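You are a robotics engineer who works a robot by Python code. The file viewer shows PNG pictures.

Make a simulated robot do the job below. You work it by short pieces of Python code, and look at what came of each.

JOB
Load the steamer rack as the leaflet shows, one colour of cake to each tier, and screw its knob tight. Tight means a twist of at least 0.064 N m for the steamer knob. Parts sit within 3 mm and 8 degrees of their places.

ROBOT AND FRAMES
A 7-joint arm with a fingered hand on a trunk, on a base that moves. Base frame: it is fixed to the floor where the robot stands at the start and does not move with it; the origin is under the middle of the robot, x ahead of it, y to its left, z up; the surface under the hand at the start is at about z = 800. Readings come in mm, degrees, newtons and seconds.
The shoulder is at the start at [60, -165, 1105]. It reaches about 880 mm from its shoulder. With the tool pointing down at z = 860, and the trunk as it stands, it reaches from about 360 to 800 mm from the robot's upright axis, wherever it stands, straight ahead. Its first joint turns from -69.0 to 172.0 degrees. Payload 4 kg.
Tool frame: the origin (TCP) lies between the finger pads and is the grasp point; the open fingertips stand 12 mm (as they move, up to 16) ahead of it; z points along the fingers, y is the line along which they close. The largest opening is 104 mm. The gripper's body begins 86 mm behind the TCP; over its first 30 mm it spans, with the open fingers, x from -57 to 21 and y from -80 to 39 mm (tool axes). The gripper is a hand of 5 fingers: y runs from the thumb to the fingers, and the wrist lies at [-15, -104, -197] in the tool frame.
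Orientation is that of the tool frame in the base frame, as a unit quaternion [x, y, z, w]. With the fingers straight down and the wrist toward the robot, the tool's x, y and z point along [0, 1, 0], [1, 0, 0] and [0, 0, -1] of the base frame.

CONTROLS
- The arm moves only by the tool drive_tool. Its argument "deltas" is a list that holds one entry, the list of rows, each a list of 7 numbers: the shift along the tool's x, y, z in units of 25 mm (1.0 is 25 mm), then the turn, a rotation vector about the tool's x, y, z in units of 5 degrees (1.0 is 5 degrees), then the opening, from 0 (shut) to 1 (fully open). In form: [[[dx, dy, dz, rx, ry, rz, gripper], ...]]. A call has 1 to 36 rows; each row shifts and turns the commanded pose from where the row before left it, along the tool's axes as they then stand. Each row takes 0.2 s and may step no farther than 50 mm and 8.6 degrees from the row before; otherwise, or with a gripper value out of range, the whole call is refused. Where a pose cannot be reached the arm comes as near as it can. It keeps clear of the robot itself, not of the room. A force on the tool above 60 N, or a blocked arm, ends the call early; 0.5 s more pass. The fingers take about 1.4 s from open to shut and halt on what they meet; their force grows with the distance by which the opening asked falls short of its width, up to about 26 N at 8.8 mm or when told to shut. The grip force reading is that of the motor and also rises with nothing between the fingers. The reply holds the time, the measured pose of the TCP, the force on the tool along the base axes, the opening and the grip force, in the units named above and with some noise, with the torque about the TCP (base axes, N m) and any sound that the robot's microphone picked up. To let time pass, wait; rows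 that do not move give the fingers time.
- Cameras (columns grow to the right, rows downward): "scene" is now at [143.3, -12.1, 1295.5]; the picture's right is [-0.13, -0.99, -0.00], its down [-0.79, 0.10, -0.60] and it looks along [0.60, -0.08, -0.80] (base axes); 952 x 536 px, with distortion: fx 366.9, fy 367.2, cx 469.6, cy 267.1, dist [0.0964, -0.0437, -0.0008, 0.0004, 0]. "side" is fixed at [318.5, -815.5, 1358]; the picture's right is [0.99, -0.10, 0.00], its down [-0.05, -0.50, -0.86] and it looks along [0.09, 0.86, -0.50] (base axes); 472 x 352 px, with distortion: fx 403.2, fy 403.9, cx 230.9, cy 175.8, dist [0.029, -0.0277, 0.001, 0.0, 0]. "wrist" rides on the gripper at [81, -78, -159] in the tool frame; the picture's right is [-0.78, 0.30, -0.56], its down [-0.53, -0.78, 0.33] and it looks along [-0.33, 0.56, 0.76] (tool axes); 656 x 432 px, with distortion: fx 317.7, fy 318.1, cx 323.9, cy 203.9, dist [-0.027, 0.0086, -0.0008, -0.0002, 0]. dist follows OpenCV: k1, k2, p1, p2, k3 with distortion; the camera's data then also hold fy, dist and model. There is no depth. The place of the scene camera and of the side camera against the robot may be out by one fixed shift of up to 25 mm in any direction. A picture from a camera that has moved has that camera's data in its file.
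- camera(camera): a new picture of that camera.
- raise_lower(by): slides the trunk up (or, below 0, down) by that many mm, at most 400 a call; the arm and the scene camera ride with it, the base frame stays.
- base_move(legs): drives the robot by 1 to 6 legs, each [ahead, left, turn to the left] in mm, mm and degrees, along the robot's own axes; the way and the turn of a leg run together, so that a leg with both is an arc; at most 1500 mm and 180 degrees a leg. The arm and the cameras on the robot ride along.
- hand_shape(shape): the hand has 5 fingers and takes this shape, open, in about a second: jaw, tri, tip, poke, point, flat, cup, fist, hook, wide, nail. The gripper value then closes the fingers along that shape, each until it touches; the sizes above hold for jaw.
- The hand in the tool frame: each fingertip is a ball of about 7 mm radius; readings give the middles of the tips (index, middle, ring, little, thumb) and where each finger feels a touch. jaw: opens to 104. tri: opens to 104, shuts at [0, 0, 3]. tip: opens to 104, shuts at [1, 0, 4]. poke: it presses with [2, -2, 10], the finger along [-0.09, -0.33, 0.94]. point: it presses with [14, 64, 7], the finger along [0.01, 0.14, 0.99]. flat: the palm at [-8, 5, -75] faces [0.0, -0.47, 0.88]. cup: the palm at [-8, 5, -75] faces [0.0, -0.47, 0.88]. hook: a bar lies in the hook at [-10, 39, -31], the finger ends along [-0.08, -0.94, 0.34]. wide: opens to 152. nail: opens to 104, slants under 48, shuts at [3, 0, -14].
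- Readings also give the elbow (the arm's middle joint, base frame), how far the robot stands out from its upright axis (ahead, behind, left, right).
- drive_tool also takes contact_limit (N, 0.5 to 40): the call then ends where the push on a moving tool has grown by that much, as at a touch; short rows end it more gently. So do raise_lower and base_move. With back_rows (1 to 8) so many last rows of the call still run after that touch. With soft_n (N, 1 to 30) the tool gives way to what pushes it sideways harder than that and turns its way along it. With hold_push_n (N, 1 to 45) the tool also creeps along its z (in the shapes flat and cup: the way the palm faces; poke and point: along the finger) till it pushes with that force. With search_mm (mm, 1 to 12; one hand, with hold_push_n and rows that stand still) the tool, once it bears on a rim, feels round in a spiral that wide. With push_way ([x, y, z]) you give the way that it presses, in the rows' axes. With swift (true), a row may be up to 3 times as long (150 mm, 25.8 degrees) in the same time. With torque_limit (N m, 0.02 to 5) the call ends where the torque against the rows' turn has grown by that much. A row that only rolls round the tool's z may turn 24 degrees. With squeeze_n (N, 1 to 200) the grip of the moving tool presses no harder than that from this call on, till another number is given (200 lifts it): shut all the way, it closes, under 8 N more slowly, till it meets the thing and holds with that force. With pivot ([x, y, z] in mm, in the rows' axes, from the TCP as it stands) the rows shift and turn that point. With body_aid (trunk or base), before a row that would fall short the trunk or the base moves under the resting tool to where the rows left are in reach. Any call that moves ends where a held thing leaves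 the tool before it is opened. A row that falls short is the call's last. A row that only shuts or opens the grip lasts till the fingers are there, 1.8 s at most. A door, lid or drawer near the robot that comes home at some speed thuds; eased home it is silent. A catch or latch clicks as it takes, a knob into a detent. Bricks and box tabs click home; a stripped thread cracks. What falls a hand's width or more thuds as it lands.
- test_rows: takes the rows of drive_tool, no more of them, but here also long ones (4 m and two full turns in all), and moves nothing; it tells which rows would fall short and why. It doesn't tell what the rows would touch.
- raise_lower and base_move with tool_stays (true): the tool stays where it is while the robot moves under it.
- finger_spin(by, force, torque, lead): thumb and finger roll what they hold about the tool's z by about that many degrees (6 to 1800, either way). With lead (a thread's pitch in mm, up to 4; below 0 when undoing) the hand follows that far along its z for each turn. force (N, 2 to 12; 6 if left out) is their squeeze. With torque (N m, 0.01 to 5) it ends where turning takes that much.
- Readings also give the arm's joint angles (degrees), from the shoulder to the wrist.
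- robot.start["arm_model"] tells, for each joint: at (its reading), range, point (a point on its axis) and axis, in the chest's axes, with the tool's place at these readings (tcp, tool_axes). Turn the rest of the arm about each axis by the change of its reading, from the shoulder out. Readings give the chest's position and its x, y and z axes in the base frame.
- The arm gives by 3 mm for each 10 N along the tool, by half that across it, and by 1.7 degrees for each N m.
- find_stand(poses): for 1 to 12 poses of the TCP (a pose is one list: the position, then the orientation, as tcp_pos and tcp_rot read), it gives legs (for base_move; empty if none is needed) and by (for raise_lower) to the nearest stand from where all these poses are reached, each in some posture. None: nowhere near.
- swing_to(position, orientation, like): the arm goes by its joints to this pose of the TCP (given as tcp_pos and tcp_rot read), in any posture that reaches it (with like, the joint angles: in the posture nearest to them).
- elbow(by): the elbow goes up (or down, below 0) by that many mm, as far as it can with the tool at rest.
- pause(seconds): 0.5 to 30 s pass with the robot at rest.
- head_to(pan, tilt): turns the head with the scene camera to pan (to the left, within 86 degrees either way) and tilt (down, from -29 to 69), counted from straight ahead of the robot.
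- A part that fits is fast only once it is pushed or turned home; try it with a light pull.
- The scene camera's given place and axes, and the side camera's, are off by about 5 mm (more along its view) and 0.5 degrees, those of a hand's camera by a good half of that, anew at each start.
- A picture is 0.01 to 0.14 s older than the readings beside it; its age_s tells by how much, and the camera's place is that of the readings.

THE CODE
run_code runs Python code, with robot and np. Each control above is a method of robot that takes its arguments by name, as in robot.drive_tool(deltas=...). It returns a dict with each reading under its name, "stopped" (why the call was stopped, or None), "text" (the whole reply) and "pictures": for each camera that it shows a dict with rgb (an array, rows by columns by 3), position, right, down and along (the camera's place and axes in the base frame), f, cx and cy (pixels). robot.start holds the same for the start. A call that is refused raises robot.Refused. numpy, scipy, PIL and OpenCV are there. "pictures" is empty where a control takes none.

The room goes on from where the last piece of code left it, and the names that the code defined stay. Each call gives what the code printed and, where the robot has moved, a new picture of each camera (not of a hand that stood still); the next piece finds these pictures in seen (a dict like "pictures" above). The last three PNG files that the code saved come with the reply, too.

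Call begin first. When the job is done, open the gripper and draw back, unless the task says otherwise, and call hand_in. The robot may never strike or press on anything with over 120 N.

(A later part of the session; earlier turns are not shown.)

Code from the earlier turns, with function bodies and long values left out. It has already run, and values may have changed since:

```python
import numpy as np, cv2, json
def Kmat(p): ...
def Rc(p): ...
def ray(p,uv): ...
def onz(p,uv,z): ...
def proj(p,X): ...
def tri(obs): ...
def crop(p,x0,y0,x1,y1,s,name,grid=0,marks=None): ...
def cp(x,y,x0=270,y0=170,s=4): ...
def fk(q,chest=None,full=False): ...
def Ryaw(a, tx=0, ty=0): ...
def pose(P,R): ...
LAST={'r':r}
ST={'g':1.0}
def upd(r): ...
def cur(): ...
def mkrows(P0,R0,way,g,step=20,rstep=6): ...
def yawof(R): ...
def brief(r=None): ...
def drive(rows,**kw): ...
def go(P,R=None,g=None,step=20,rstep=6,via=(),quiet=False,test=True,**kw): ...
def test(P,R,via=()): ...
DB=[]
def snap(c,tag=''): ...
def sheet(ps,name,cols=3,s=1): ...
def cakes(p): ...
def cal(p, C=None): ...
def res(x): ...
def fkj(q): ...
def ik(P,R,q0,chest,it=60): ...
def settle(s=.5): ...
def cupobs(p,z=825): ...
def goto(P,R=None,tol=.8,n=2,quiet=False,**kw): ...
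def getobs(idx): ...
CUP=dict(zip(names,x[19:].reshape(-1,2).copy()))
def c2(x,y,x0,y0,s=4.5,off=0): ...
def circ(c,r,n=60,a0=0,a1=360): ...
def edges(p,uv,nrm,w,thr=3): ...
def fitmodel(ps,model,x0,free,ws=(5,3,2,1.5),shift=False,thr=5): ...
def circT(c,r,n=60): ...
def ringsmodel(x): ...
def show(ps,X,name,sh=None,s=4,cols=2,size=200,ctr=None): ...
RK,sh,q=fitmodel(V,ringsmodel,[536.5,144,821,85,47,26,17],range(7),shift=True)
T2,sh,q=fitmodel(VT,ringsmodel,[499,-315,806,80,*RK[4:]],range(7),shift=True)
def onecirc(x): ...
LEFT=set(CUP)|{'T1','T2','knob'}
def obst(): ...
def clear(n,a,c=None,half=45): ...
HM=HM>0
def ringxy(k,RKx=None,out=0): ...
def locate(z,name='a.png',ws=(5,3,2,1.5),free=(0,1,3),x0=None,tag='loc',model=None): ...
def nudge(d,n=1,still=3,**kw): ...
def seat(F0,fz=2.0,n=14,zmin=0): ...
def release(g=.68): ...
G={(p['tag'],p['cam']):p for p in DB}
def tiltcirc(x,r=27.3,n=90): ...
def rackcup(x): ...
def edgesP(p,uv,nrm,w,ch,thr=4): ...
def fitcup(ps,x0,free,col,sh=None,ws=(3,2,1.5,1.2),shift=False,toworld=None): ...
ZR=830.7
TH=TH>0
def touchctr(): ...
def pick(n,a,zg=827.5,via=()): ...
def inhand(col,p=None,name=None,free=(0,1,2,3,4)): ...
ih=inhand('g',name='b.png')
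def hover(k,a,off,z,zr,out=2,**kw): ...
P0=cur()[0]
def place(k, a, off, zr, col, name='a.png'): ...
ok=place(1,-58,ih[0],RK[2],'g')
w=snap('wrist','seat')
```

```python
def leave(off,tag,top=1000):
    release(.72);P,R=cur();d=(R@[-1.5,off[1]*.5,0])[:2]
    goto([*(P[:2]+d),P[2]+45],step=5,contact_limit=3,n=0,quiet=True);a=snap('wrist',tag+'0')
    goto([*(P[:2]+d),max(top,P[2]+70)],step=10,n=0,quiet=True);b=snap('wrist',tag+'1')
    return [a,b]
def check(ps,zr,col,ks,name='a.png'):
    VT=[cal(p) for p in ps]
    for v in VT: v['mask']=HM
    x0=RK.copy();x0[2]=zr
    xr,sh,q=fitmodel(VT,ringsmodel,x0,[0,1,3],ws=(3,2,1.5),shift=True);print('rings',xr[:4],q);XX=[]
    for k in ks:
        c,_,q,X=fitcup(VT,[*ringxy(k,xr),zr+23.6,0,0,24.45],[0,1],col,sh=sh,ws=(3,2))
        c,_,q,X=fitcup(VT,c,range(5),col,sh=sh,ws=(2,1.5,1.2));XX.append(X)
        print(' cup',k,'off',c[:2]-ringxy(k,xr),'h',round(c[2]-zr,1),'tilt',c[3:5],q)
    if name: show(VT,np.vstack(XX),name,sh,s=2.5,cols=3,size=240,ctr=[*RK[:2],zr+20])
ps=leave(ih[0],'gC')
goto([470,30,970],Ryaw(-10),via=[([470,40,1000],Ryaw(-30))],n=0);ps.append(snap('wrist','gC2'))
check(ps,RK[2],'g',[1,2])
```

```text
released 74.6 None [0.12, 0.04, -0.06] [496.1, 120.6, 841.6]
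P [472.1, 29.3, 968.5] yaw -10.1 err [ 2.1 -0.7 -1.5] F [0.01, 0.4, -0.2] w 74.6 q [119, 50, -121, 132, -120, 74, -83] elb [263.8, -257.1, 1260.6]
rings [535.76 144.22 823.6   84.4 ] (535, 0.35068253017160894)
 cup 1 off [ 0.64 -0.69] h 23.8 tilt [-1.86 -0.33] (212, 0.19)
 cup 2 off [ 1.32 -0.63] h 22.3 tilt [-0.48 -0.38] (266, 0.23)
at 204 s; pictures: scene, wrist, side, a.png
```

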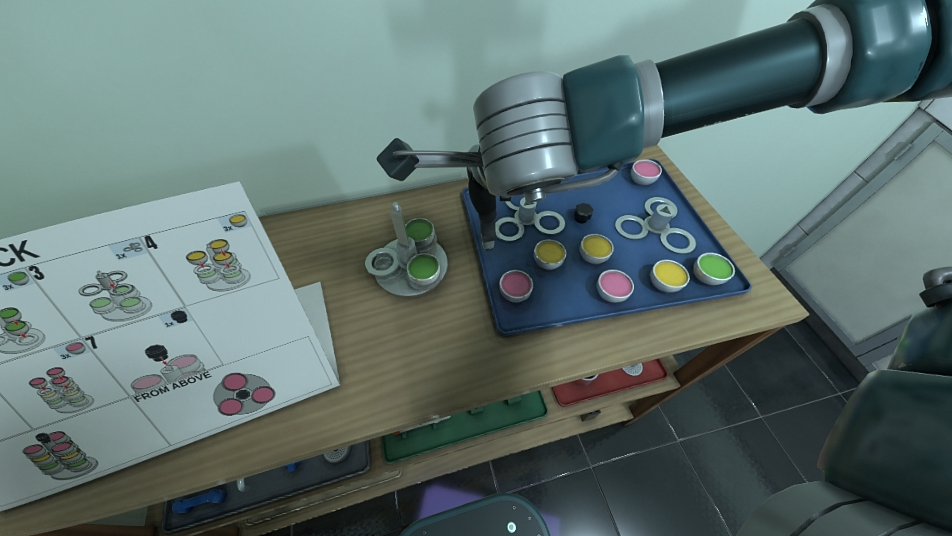

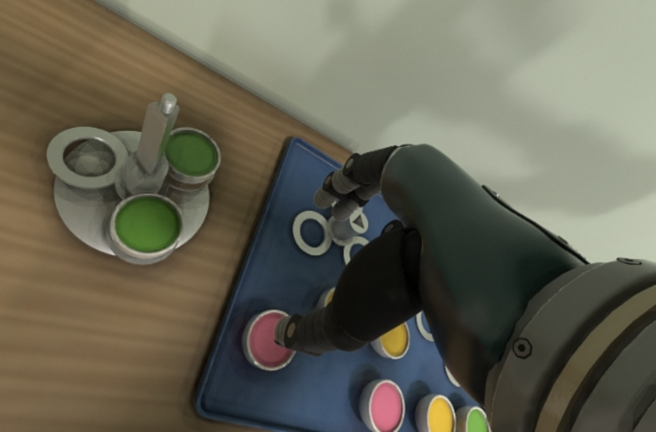

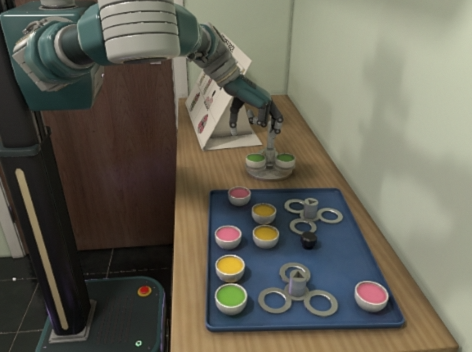

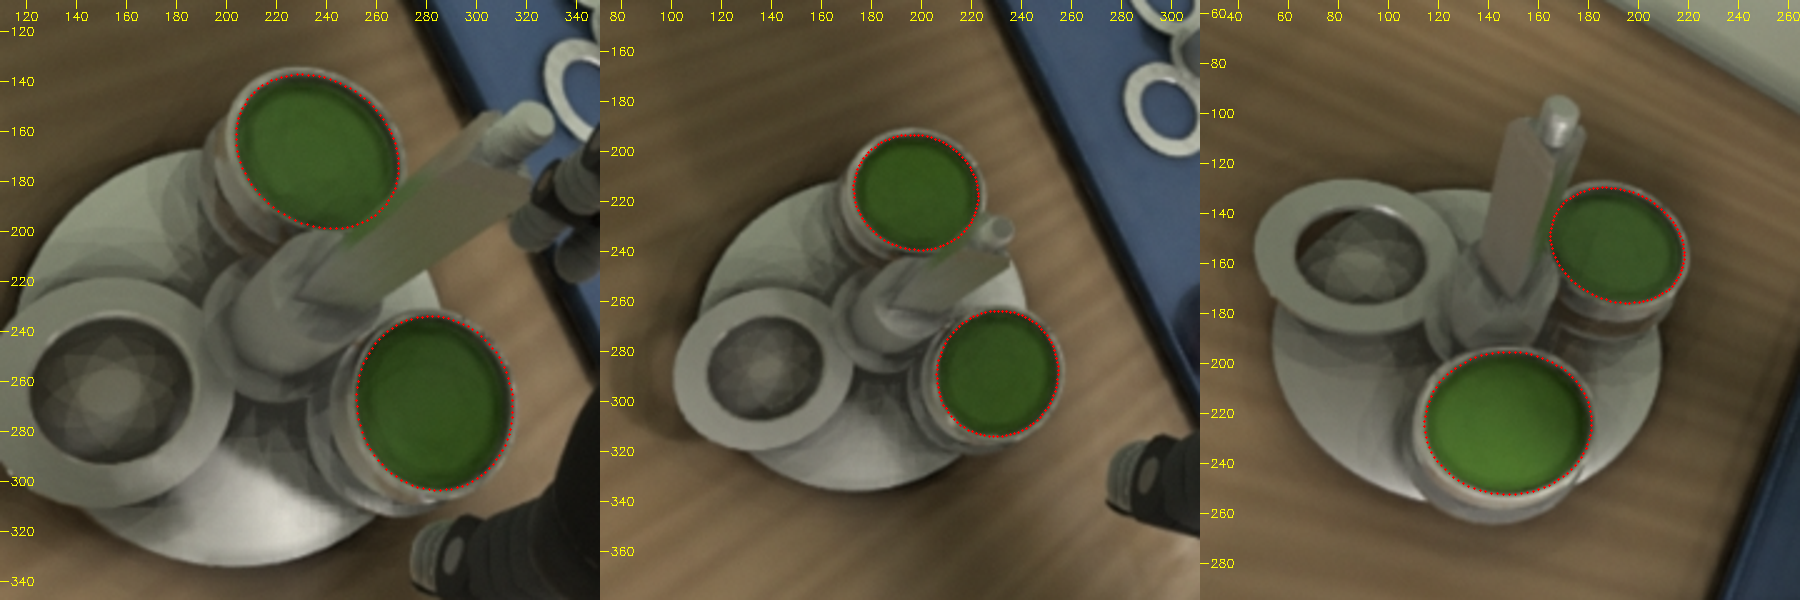

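```python
def yv(P,a0,a1,P1=None):
    n=int(np.ceil(abs(a1-a0)/60)) or 1;P=np.array(P,float);P1=P if P1 is None else np.array(P1,float)
    return [(P+(P1-P)*i/n,Ryaw(a0+(a1-a0)*i/n)) for i in range(1,n+1)]
v=yv([470,30,980],-10,-205,[470,0,1000])
t=test(*v[-1],via=v[:-1])
if 'every row' in t['text']:
    goto(*v[-1],via=v[:-1],n=0)
    print(LAST['r']['text'])
    test([541,189,845],Ryaw(-205),via=[([541,189,1000],Ryaw(-205))])
```

```text
28 every row is in reach
fingertips at the last pose, as now bent (base frame): [[426.0, 11.0, 997.0], [432.0, 26.0, 996.0], [486.0, 20.0, 1056.0], [492.0, 30.0, 1063.0], [510.0, -19.0, 998.0]]
P [468.1, 1.0, 1001.3] yaw 154.6 err [-1.9  1.   1.3] F [0.3, -0.08, 0.51] w 74.6 q [118, 39, -126, 86, -34, 94, 60] elb [309.9, -204.6, 1272.2]
t: 212.6
tcp_pos: [468.1, 1.0, 1001.3]
tcp_rot: [-0.534, 0.845, 0.0, -0.002]
ft_force: [0.1, 0.1, 0.8]
mean force: [0.3, -0.08, 0.51]
torque: [-0.03, 0.05, -0.02]
grip_width: 74.6
grasp_force: 0.1
shape: tri
fingertips: [[9.2, 44.2, 4.0], [-7.9, 45.0, 3.4], [-24.8, -6.4, -55.1], [-36.0, -7.6, -62.3], [0.6, -45.3, 2.7]]
joint angles: [117.7, 38.6, -125.8, 86.2, -34.4, 93.5, 59.8]
elbow: [309.9, -204.6, 1272.2]
trunk travel left (down, up): [-652.0, 258.0]
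robot x, y, heading: [4.3, 163.8, 0.1]
stands out: [633.0, 240.0, 240.0, 449.0]
chest position: [2.8, 158.5, 1157.6]
chest axes: [[1.0, 0.0001, -0.0028], [-0.0001, 1.0, 0.0026], [0.0028, -0.0026, 1.0]]
head pan, tilt: [-14.9, 55.0]
9 every row is in reach
fingertips at the last pose, as now bent (base frame): [[498.0, 199.0, 841.0], [505.0, 215.0, 841.0], [559.0, 208.0, 900.0], [564.0, 218.0, 907.0], [583.0, 170.0, 842.0]]
at 213 s; pictures: scene, wrist, side
```

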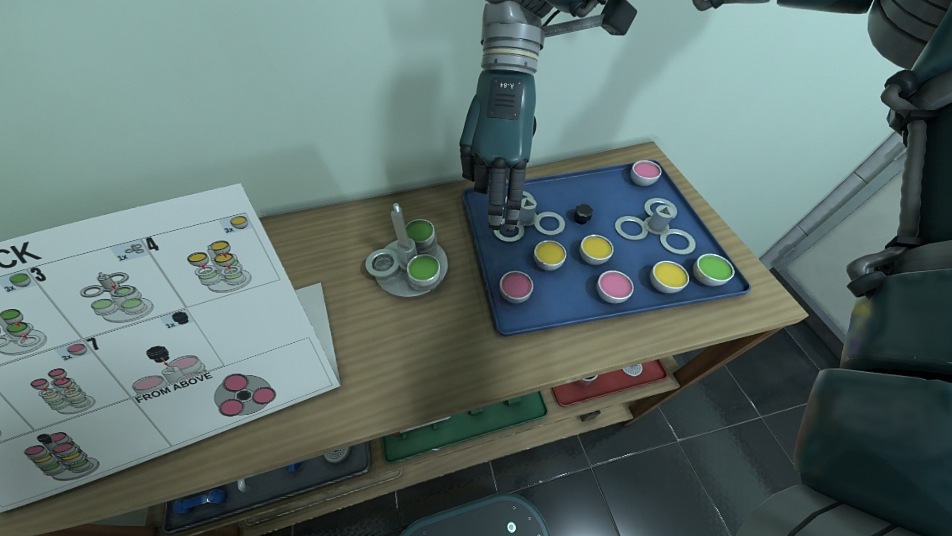

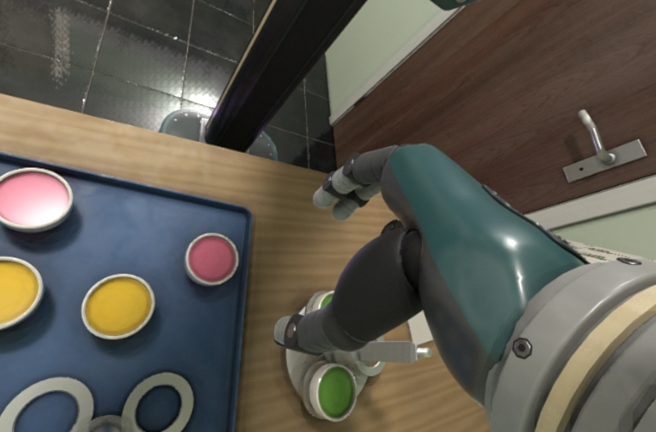

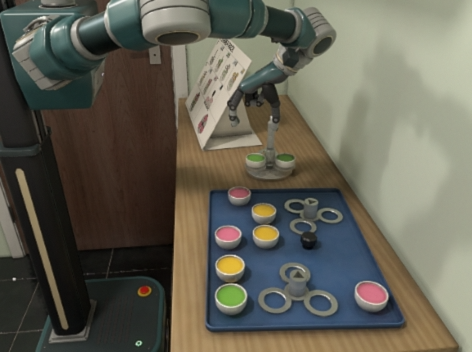

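```python
v=yv([470,0,1000],-205,-40,[450,-100,980])
goto(*v[-1],via=v[:-1],n=0)
t=test([*CUP['g3'],828],Ryaw(-40),via=[([*CUP['g3'],900],Ryaw(-40))])
if 'every row' in t['text']:
    ok=pick('g3',-40,zg=828,via=[([*CUP['g3'],920],Ryaw(-40))])
    if ok: ih=inhand('g',name='a.png')
```

```text
P [450.6, -100.4, 979.7] yaw -39.8 err [ 0.6 -0.4 -0.3] F [-0.06, -0.1, -0.25] w 74.6 q [126, 66, -126, 133, -118, 88, -74] elb [192.1, -308.7, 1237.4]
8 every row is in reach
fingertips at the last pose, as now bent (base frame): [[422.0, -358.0, 824.0], [412.0, -372.0, 824.0], [361.0, -352.0, 883.0], [353.0, -359.0, 890.0], [348.0, -308.0, 825.0]]
clearance 25.159997331665785
P [381.7, -338.0, 875.9] yaw -39.8 err [ 0.33 -0.99  0.9 ] F [-0.29, 0.14, 0.22] w 73.3 q [116, 110, -125, 119, -135, 65, -119] elb [-25.5, -328.4, 1104.2]
cup [ 380.01 -335.82] vs [ 381.37 -337.01] (92, 0.13)
P [379.9, -338.2, 827.8] yaw -39.7 err [-0.79 -1.78 -0.2 ] F [0.16, 0.05, 0.09] w 73.3 q [104, 105, -124, 117, -140, 56, -109] elb [-9.3, -334.5, 1125.8]
grip 46.4 6.1 [[7.0, 24.5, 3.7], [-7.8, 23.3, 4.0], None, None, [0.0, -29.0, 3.3]] [379.9, -338.2, 827.7]
lifted [0.09, 0.06, -0.37] 46.4 [-0.5  -1.82]
in hand: level fit [ 1.4  -4.93 -3.3 ] (62, 0.27) free fit [ 0.16 -3.01  0.38 -0.35 -0.13] (57, 0.08)
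at 238 s; pictures: scene, wrist, side, a.png
```

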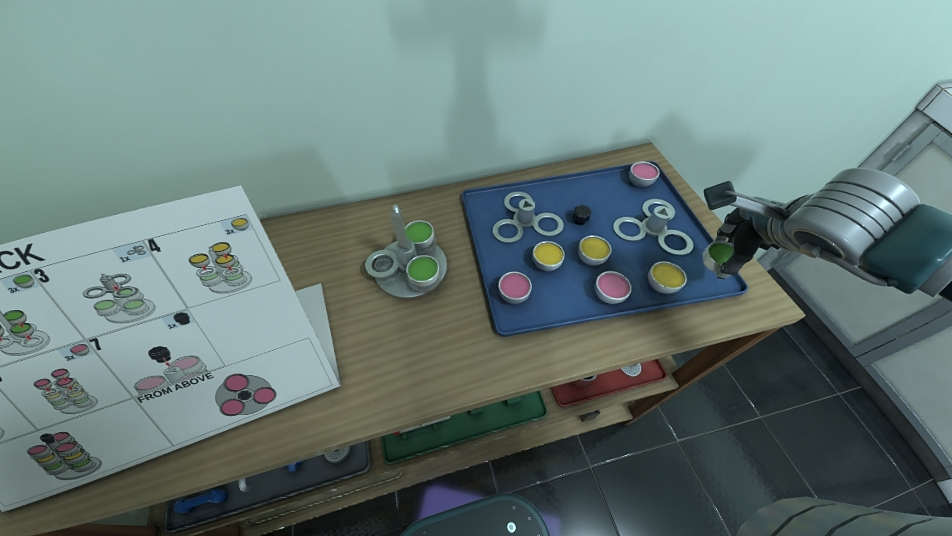

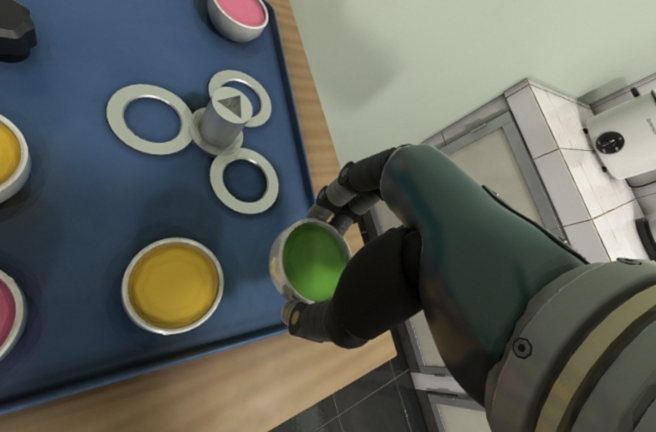

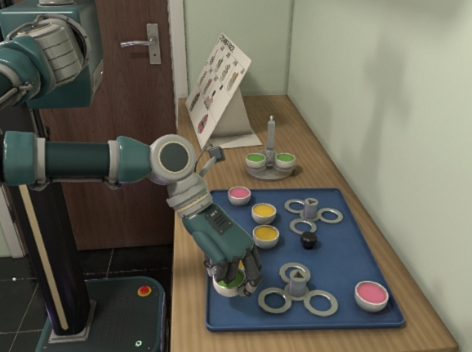

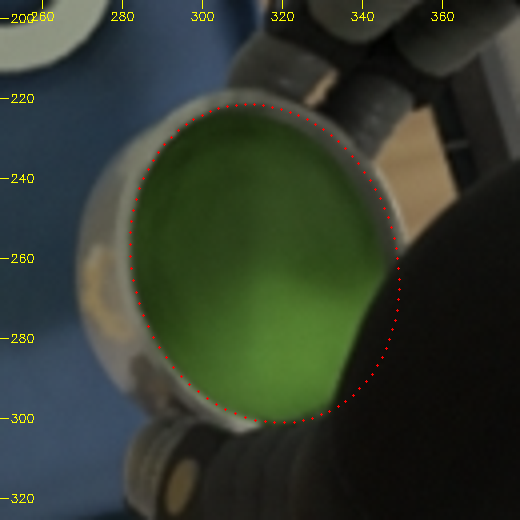

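```python
off=np.array([.6,-3.7,-1.2])
P0=cur()[0]
goto([450,-100,990],Ryaw(-40),via=[([P0[0],P0[1],920],Ryaw(-40))],step=15,n=0)
v=yv([450,-100,990],-40,-205,[470,0,1010])
goto(*v[-1],via=v[:-1],n=0,rstep=5)
hover(0,-205,off,1010,RK[2],out=4,step=12,n=1)
print(LAST['r']['stands out'],touchctr())
xx=locate(RK[2]);ih=inhand('g')
```

```text
P [451.2, -98.8, 990.7] yaw -40.3 err [1.2 1.2 0.7] F [-0.31, 0.22, -0.6] w 46.5 q [109, 69, -106, 132, -120, 95, -78] elb [196.6, -314.1, 1205.2]
P [470.7, -1.6, 1008.5] yaw 155.1 err [ 0.7 -1.6 -1.5] F [-0.27, -0.24, -0.81] w 46.5 q [116, 40, -122, 86, -37, 95, 61] elb [308.8, -208.9, 1271.9]
P [540.2, 196.0, 1009.5] yaw 154.6 err [ 1.91  0.52 -0.5 ] F [-0.03, 0.01, -0.67] w 46.5 q [106, 8, -115, 55, -30, 97, 67] elb [384.6, -33.3, 1247.5]
[705.0, 240.0, 240.0, 276.0] [ 1.51 -2.  ]
fit [536.71 144.61 823.6   84.52] (185, 0.33656234176652133)
in hand: level fit [ 1.18 -2.33 -3.3 ] (68, 0.35) free fit [ 1.61 -3.12 -4.67  2.29 -0.67] (64, 0.06)
at 257 s; pictures: scene, wrist, side, a.png
```

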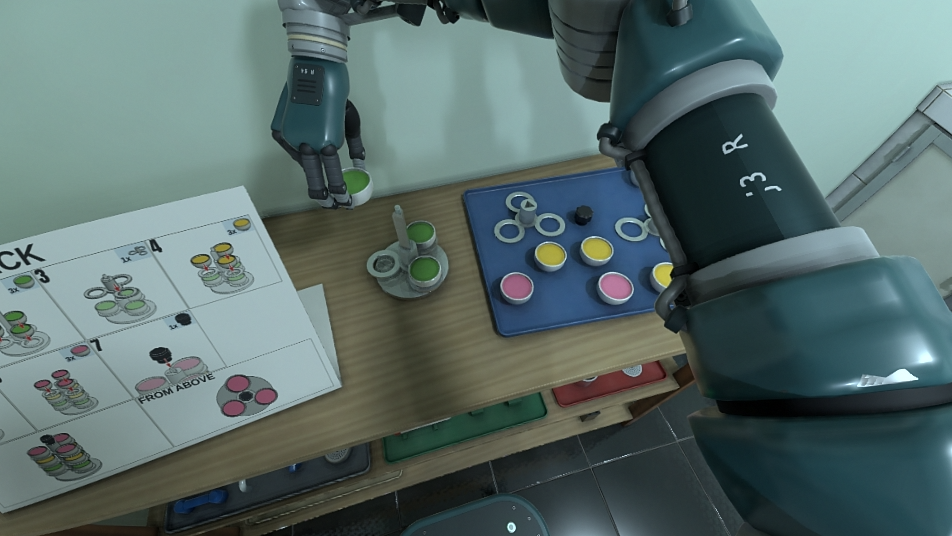

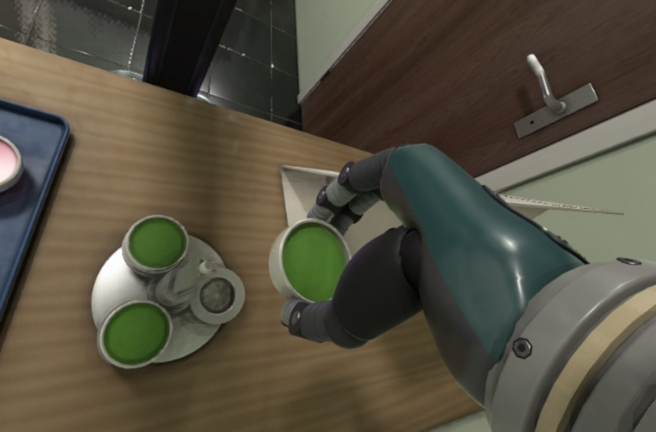

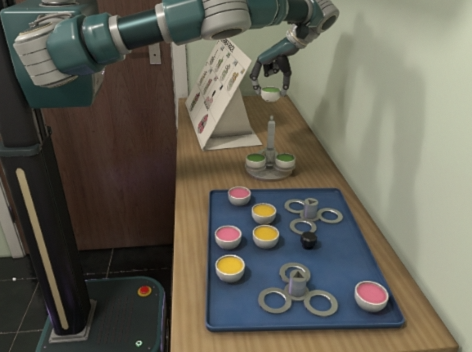

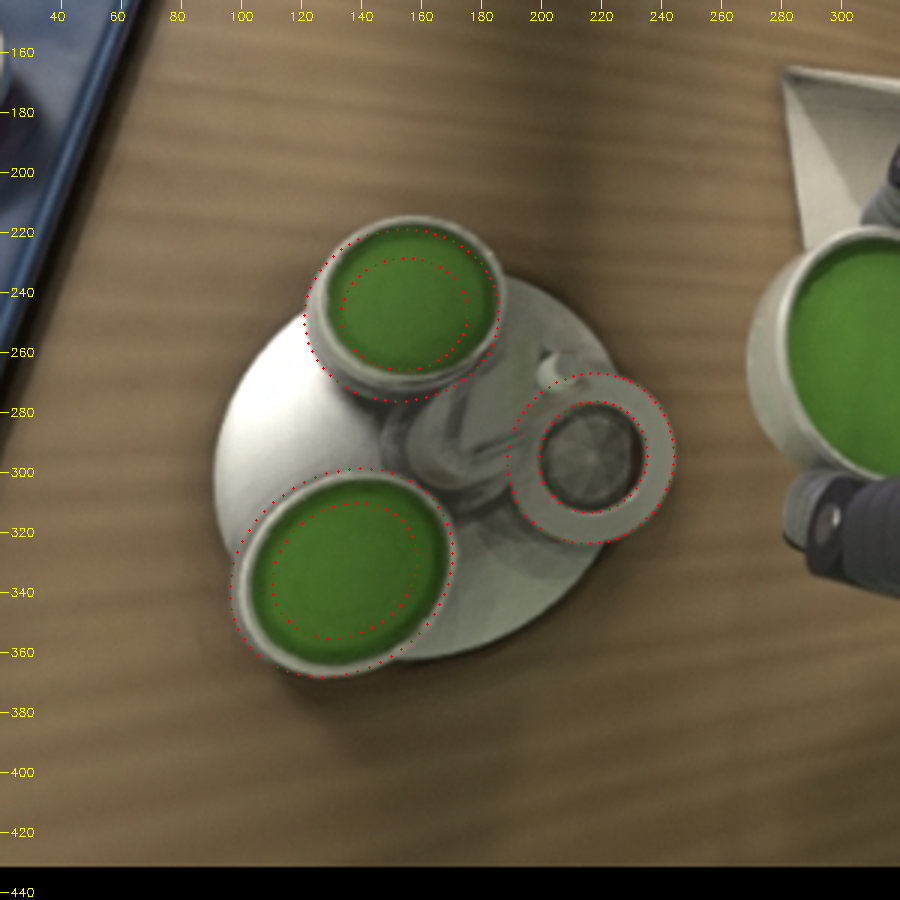

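```python
off=np.array([1.0,-3.0,-3.2])
ok=place(0,-205,off,RK[2],'g');print(ok,LAST['r']['stands out'])
w=snap('wrist','seat');crop(w,200,150,420,370,3,'b.png',20)
```

```text
P [541.2, 196.8, 887.3] yaw 155.1 err [ 2.2   2.25 -1.8 ] F [0.37, 0.07, -0.3] w 46.5 q [95, 7, -118, 55, -36, 87, 61] elb [399.7, -26.7, 1184.6]
fit [537.24 144.31 823.6   84.78] (115, 0.3667163401673036)
t 273.1 P [539.1, 192.5, 848.2] yaw 155.1 zax [-0.004, 0.01, -1.0] F [0.5, -0.5, -0.1] T [0.03, 0.0, 0.0] w 46.4 gf 6.0 q [90.5, 6.2, -118.6, 51.5, -37.0, 85.8, 58.4] STOP:stopped in row 1: the force on the tool changed by as much as was asked; the commanded pose now lies on the row's line, as far along as the tool got
    touch: [[6.0, 23.5, 4.1], [-7.5, 22.4, 3.8], -, -, [0.2, -29.9, 2.8]]
False [703.0, 240.0, 240.0, 267.0]
at 274 s; pictures: scene, wrist, side, a.png, b.png
```

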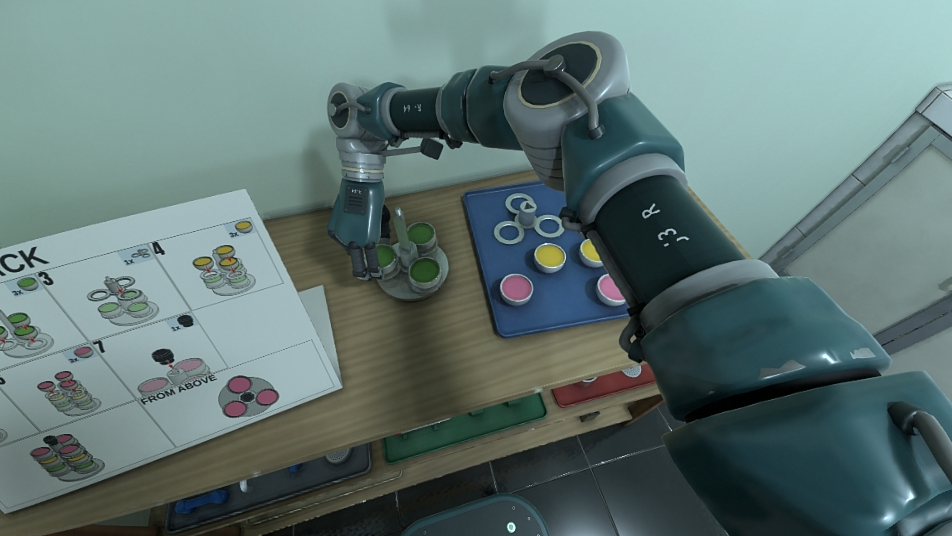

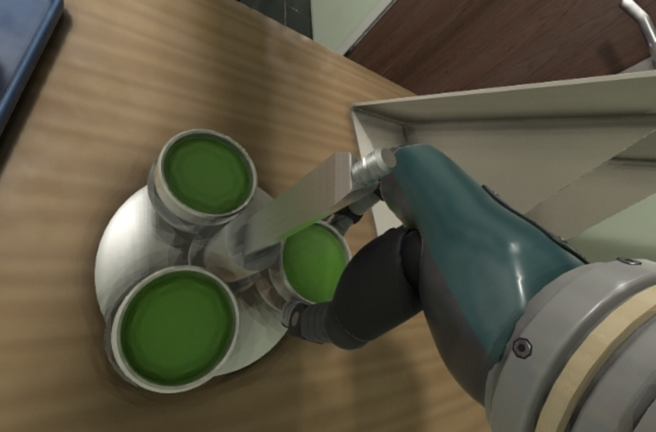

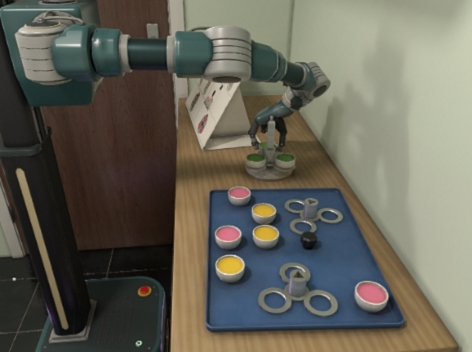

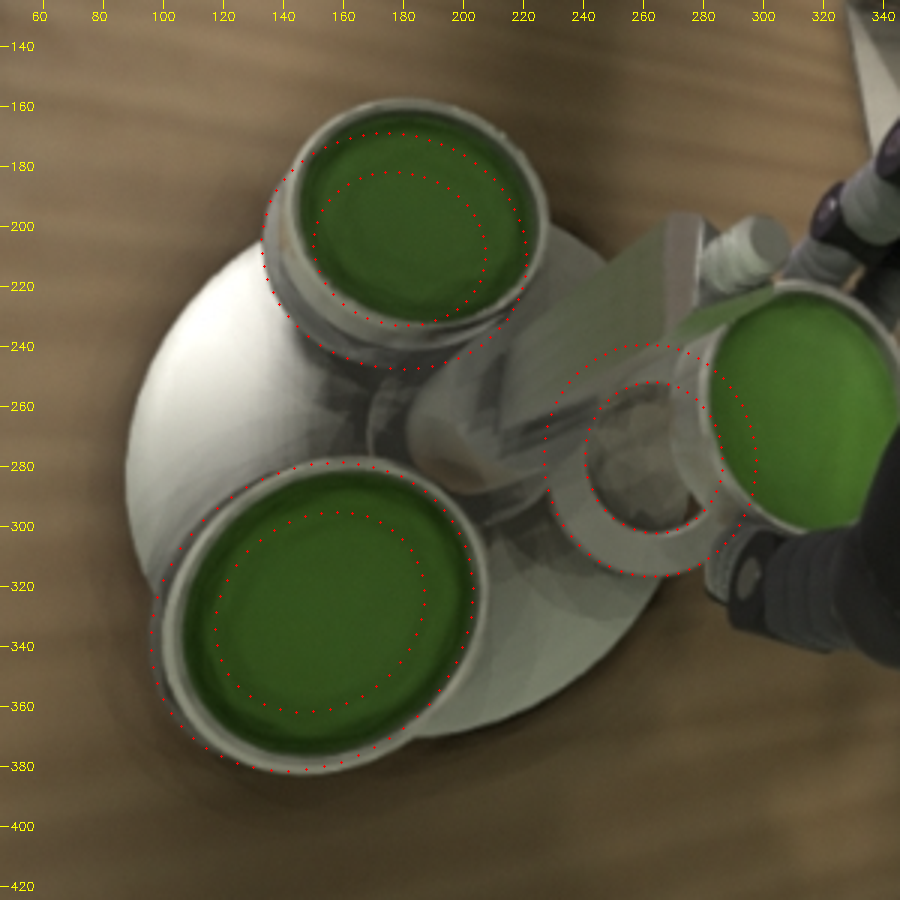

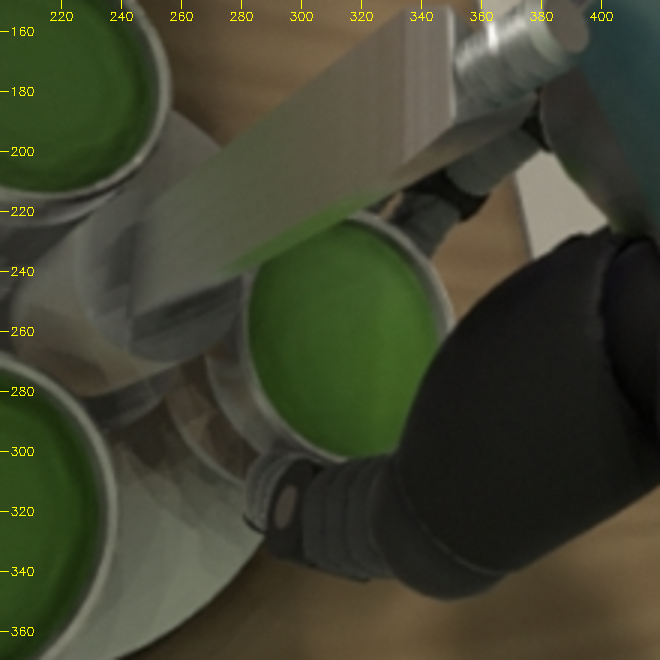

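```python
r=settle(1.5);print(r['mean force'],r['torque'],r['tcp_pos'])
F0=np.array([0,0,-.62])
print(seat(F0,fz=1.8,zmin=839,n=18))
w=snap('wrist','seat');crop(w,200,150,420,370,3,'b.png',20)
```

```text
[0.04, -1.61, 0.92] [0.0, 0.01, 0.0] [539.2, 192.6, 848.2]
0 [539.2 192.6 848.2] [ 0.04 -1.61  1.54] 46.4
1 [539.2 192.6 848.2] [ 0.25 -1.6   1.73] 46.4
2 [539.9 192.5 847.9] [ 0.55 -0.39  0.31] 46.4
3 [539.8 191.9 847.3] [0.14 0.39 0.27] 46.8
4 [538.4 190.8 846.7] [-0.1   0.7   0.04] 46.2
5 [539.1 192.5 846.6] [ 0.53 -0.01  1.43] 46.5
6 [539.1 192.4 846.6] [0.29 0.56 1.96] 46.5
True
at 281 s; pictures: scene, wrist, side, b.png
```

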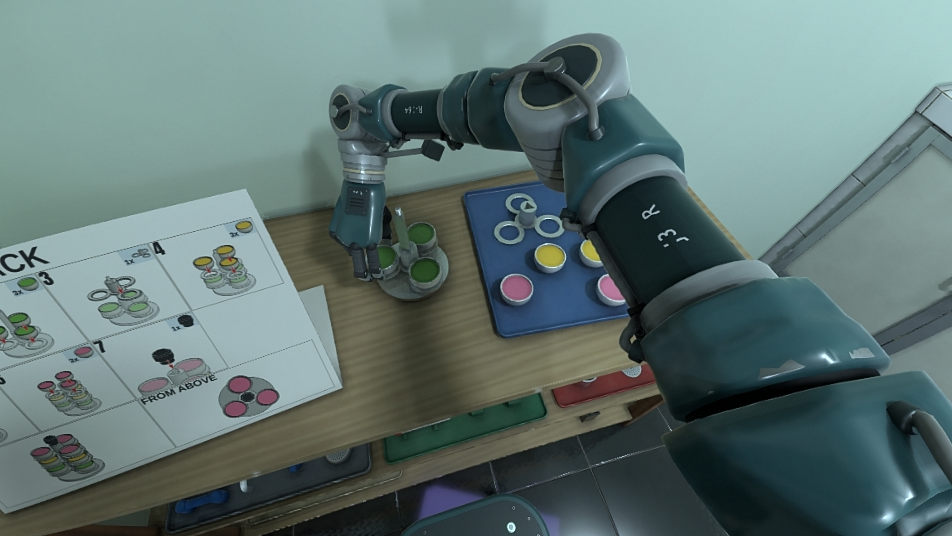

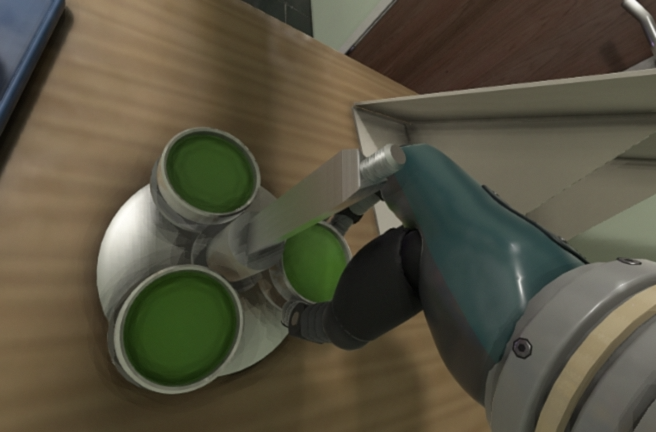

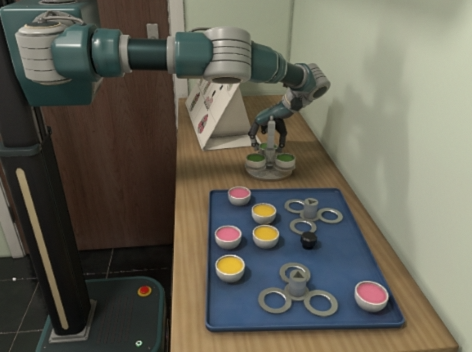

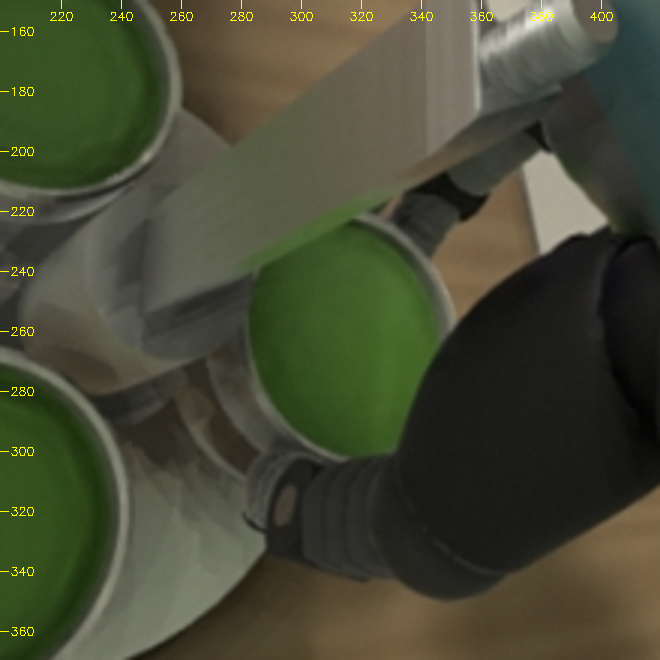

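```python
r=nudge([0,0,-.6],still=1);print(cur()[0],r['mean force'])
ps=leave(off,'gA',top=1010)
v=yv([470,0,1010],-205,-10,[470,30,980])
goto(*v[-1],via=[([470,0,1010],Ryaw(-205))]+v[:-1],n=0)
ps.append(snap('wrist','gA2'))
check(ps,RK[2],'g',[0,1,2])
```

```text
[539.4 192.5 846.2] [-1.22, -0.82, 2.99]
released 72.9 None [0.26, -0.04, -0.16] [540.5, 192.0, 844.4]
P [469.9, 29.5, 982.4] yaw -9.8 err [-0.1 -0.5  2.4] F [-0.1, 0.0, 0.3] w 72.9 q [124, 49, -125, 132, -118, 71, -82] elb [262.0, -250.8, 1284.3]
rings [536.43 144.48 823.6   84.42] (369, 0.49546786009378724)
 cup 0 off [-0.21  0.77] h 24.7 tilt [-0.22 -0.91] (191, 0.19)
 cup 1 off [ 0.57 -0.61] h 24.8 tilt [ 0.83 -1.08] (200, 0.08)
 cup 2 off [ 0.5  -0.19] h 25.2 tilt [ 0.72 -0.06] (197, 0.19)
at 302 s; pictures: scene, wrist, side, a.png
```

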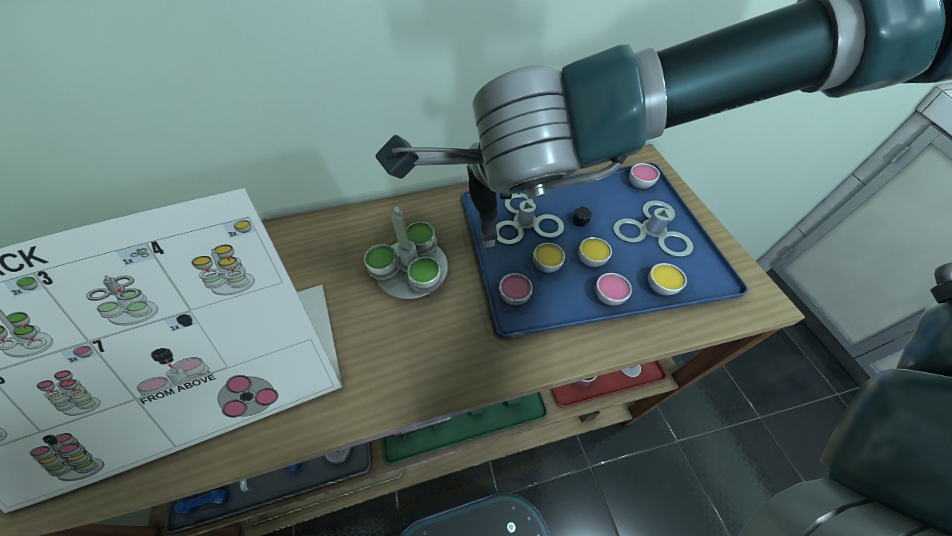

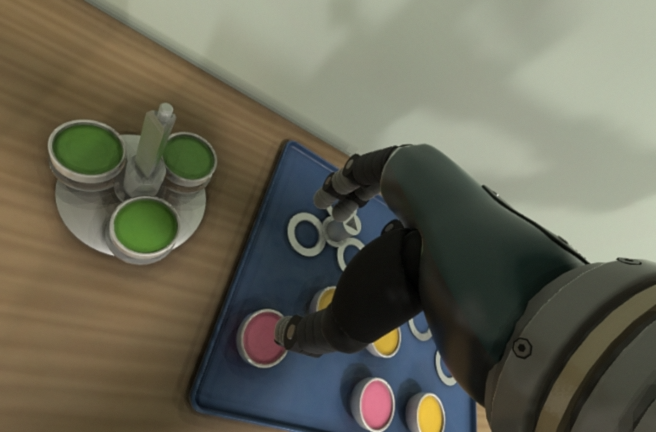

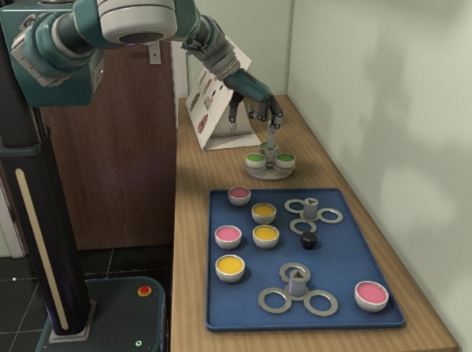

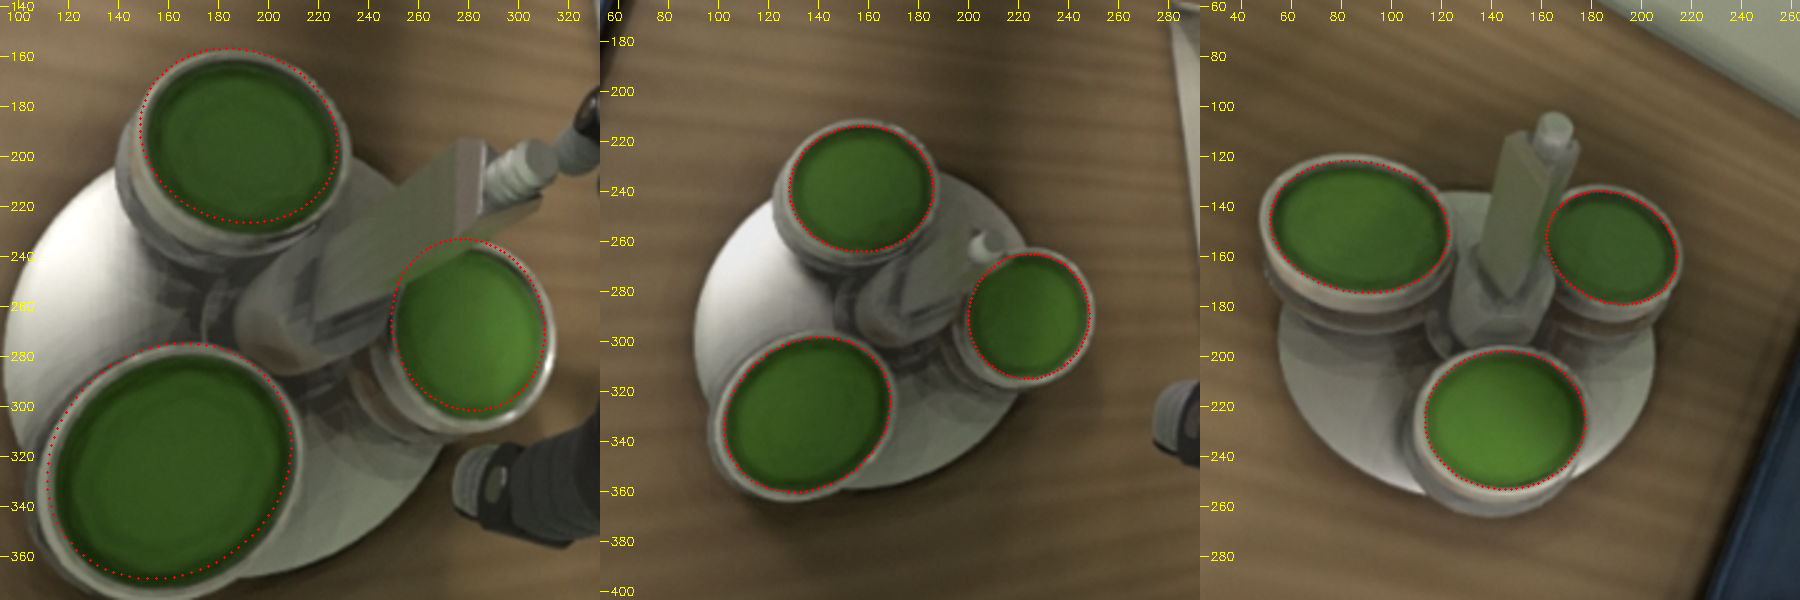

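```python
G={(p['tag'],p['cam']):p for p in DB}
def seg(a,b,n):
    a,b=np.array(a,float),np.array(b,float);t=np.linspace(.12,.88,n)[:,None];return a+(b-a)*t,np.tile((b-a)/np.linalg.norm(b-a),(n,1))
def cat(L): return np.vstack([l[0] for l in L]),np.vstack([l[1] for l in L])
def hubmodel(x):
    cx,cy,z,th,rt,rh=x[:6]
    v=[[cx+rt*np.cos(np.radians(th+120*k)),cy+rt*np.sin(np.radians(th+120*k)),z] for k in range(3)]
    return cat([seg(v[k],v[(k+1)%3],14) for k in range(3)]+[circT([cx,cy,z],rh,50)])
VT=[cal(G[t,'wrist']) for t in ['sv0','sv1','sv3','sv4','sv5','rk4','rk5']]
H1,sh,q=fitmodel(VT,hubmodel,[587.4,-91.5,844,-4,12,15],range(6),ws=(2.5,2,1.5),shift=True);print(H1,q)
VT=[cal(G[t,'wrist']) for t in ['sv1','sv2','sv3','rk5']]
H2,sh,q=fitmodel(VT,hubmodel,[*T2[:2],844,80,12,15],range(6),ws=(3,2,1.5),shift=True);print(H2,q)
show(VT,hubmodel(H2)[0],'a.png',sh,s=6,cols=4,size=70)
def postpts(c,th,zs,rt=11.5):
    return np.vstack([[[c[0]+rt*np.cos(np.radians(th+120*k)),c[1]+rt*np.sin(np.radians(th+120*k)),z] for k in range(3)] for z in zs])
VT=[cal(G[t,'wrist']) for t in ['rk0','rk1','rk3','after0','after2','gC0']]
X=np.vstack([postpts(RK,84.5,[862,880,900,920,940]),circ([*RK[:2],862],15,30),circ([*RK[:2],956.5],4,12)])
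show(VT,X,'b.png',s=4,cols=3,size=150)
```

```text
[587.51 -91.54 843.93  -3.86  11.63  14.99] (643, 0.23314646992258745)
[ 502.21 -315.69  844.3    80.28   11.71   15.05] (369, 0.2335227634807912)
at 302 s; pictures: a.png, b.png
```

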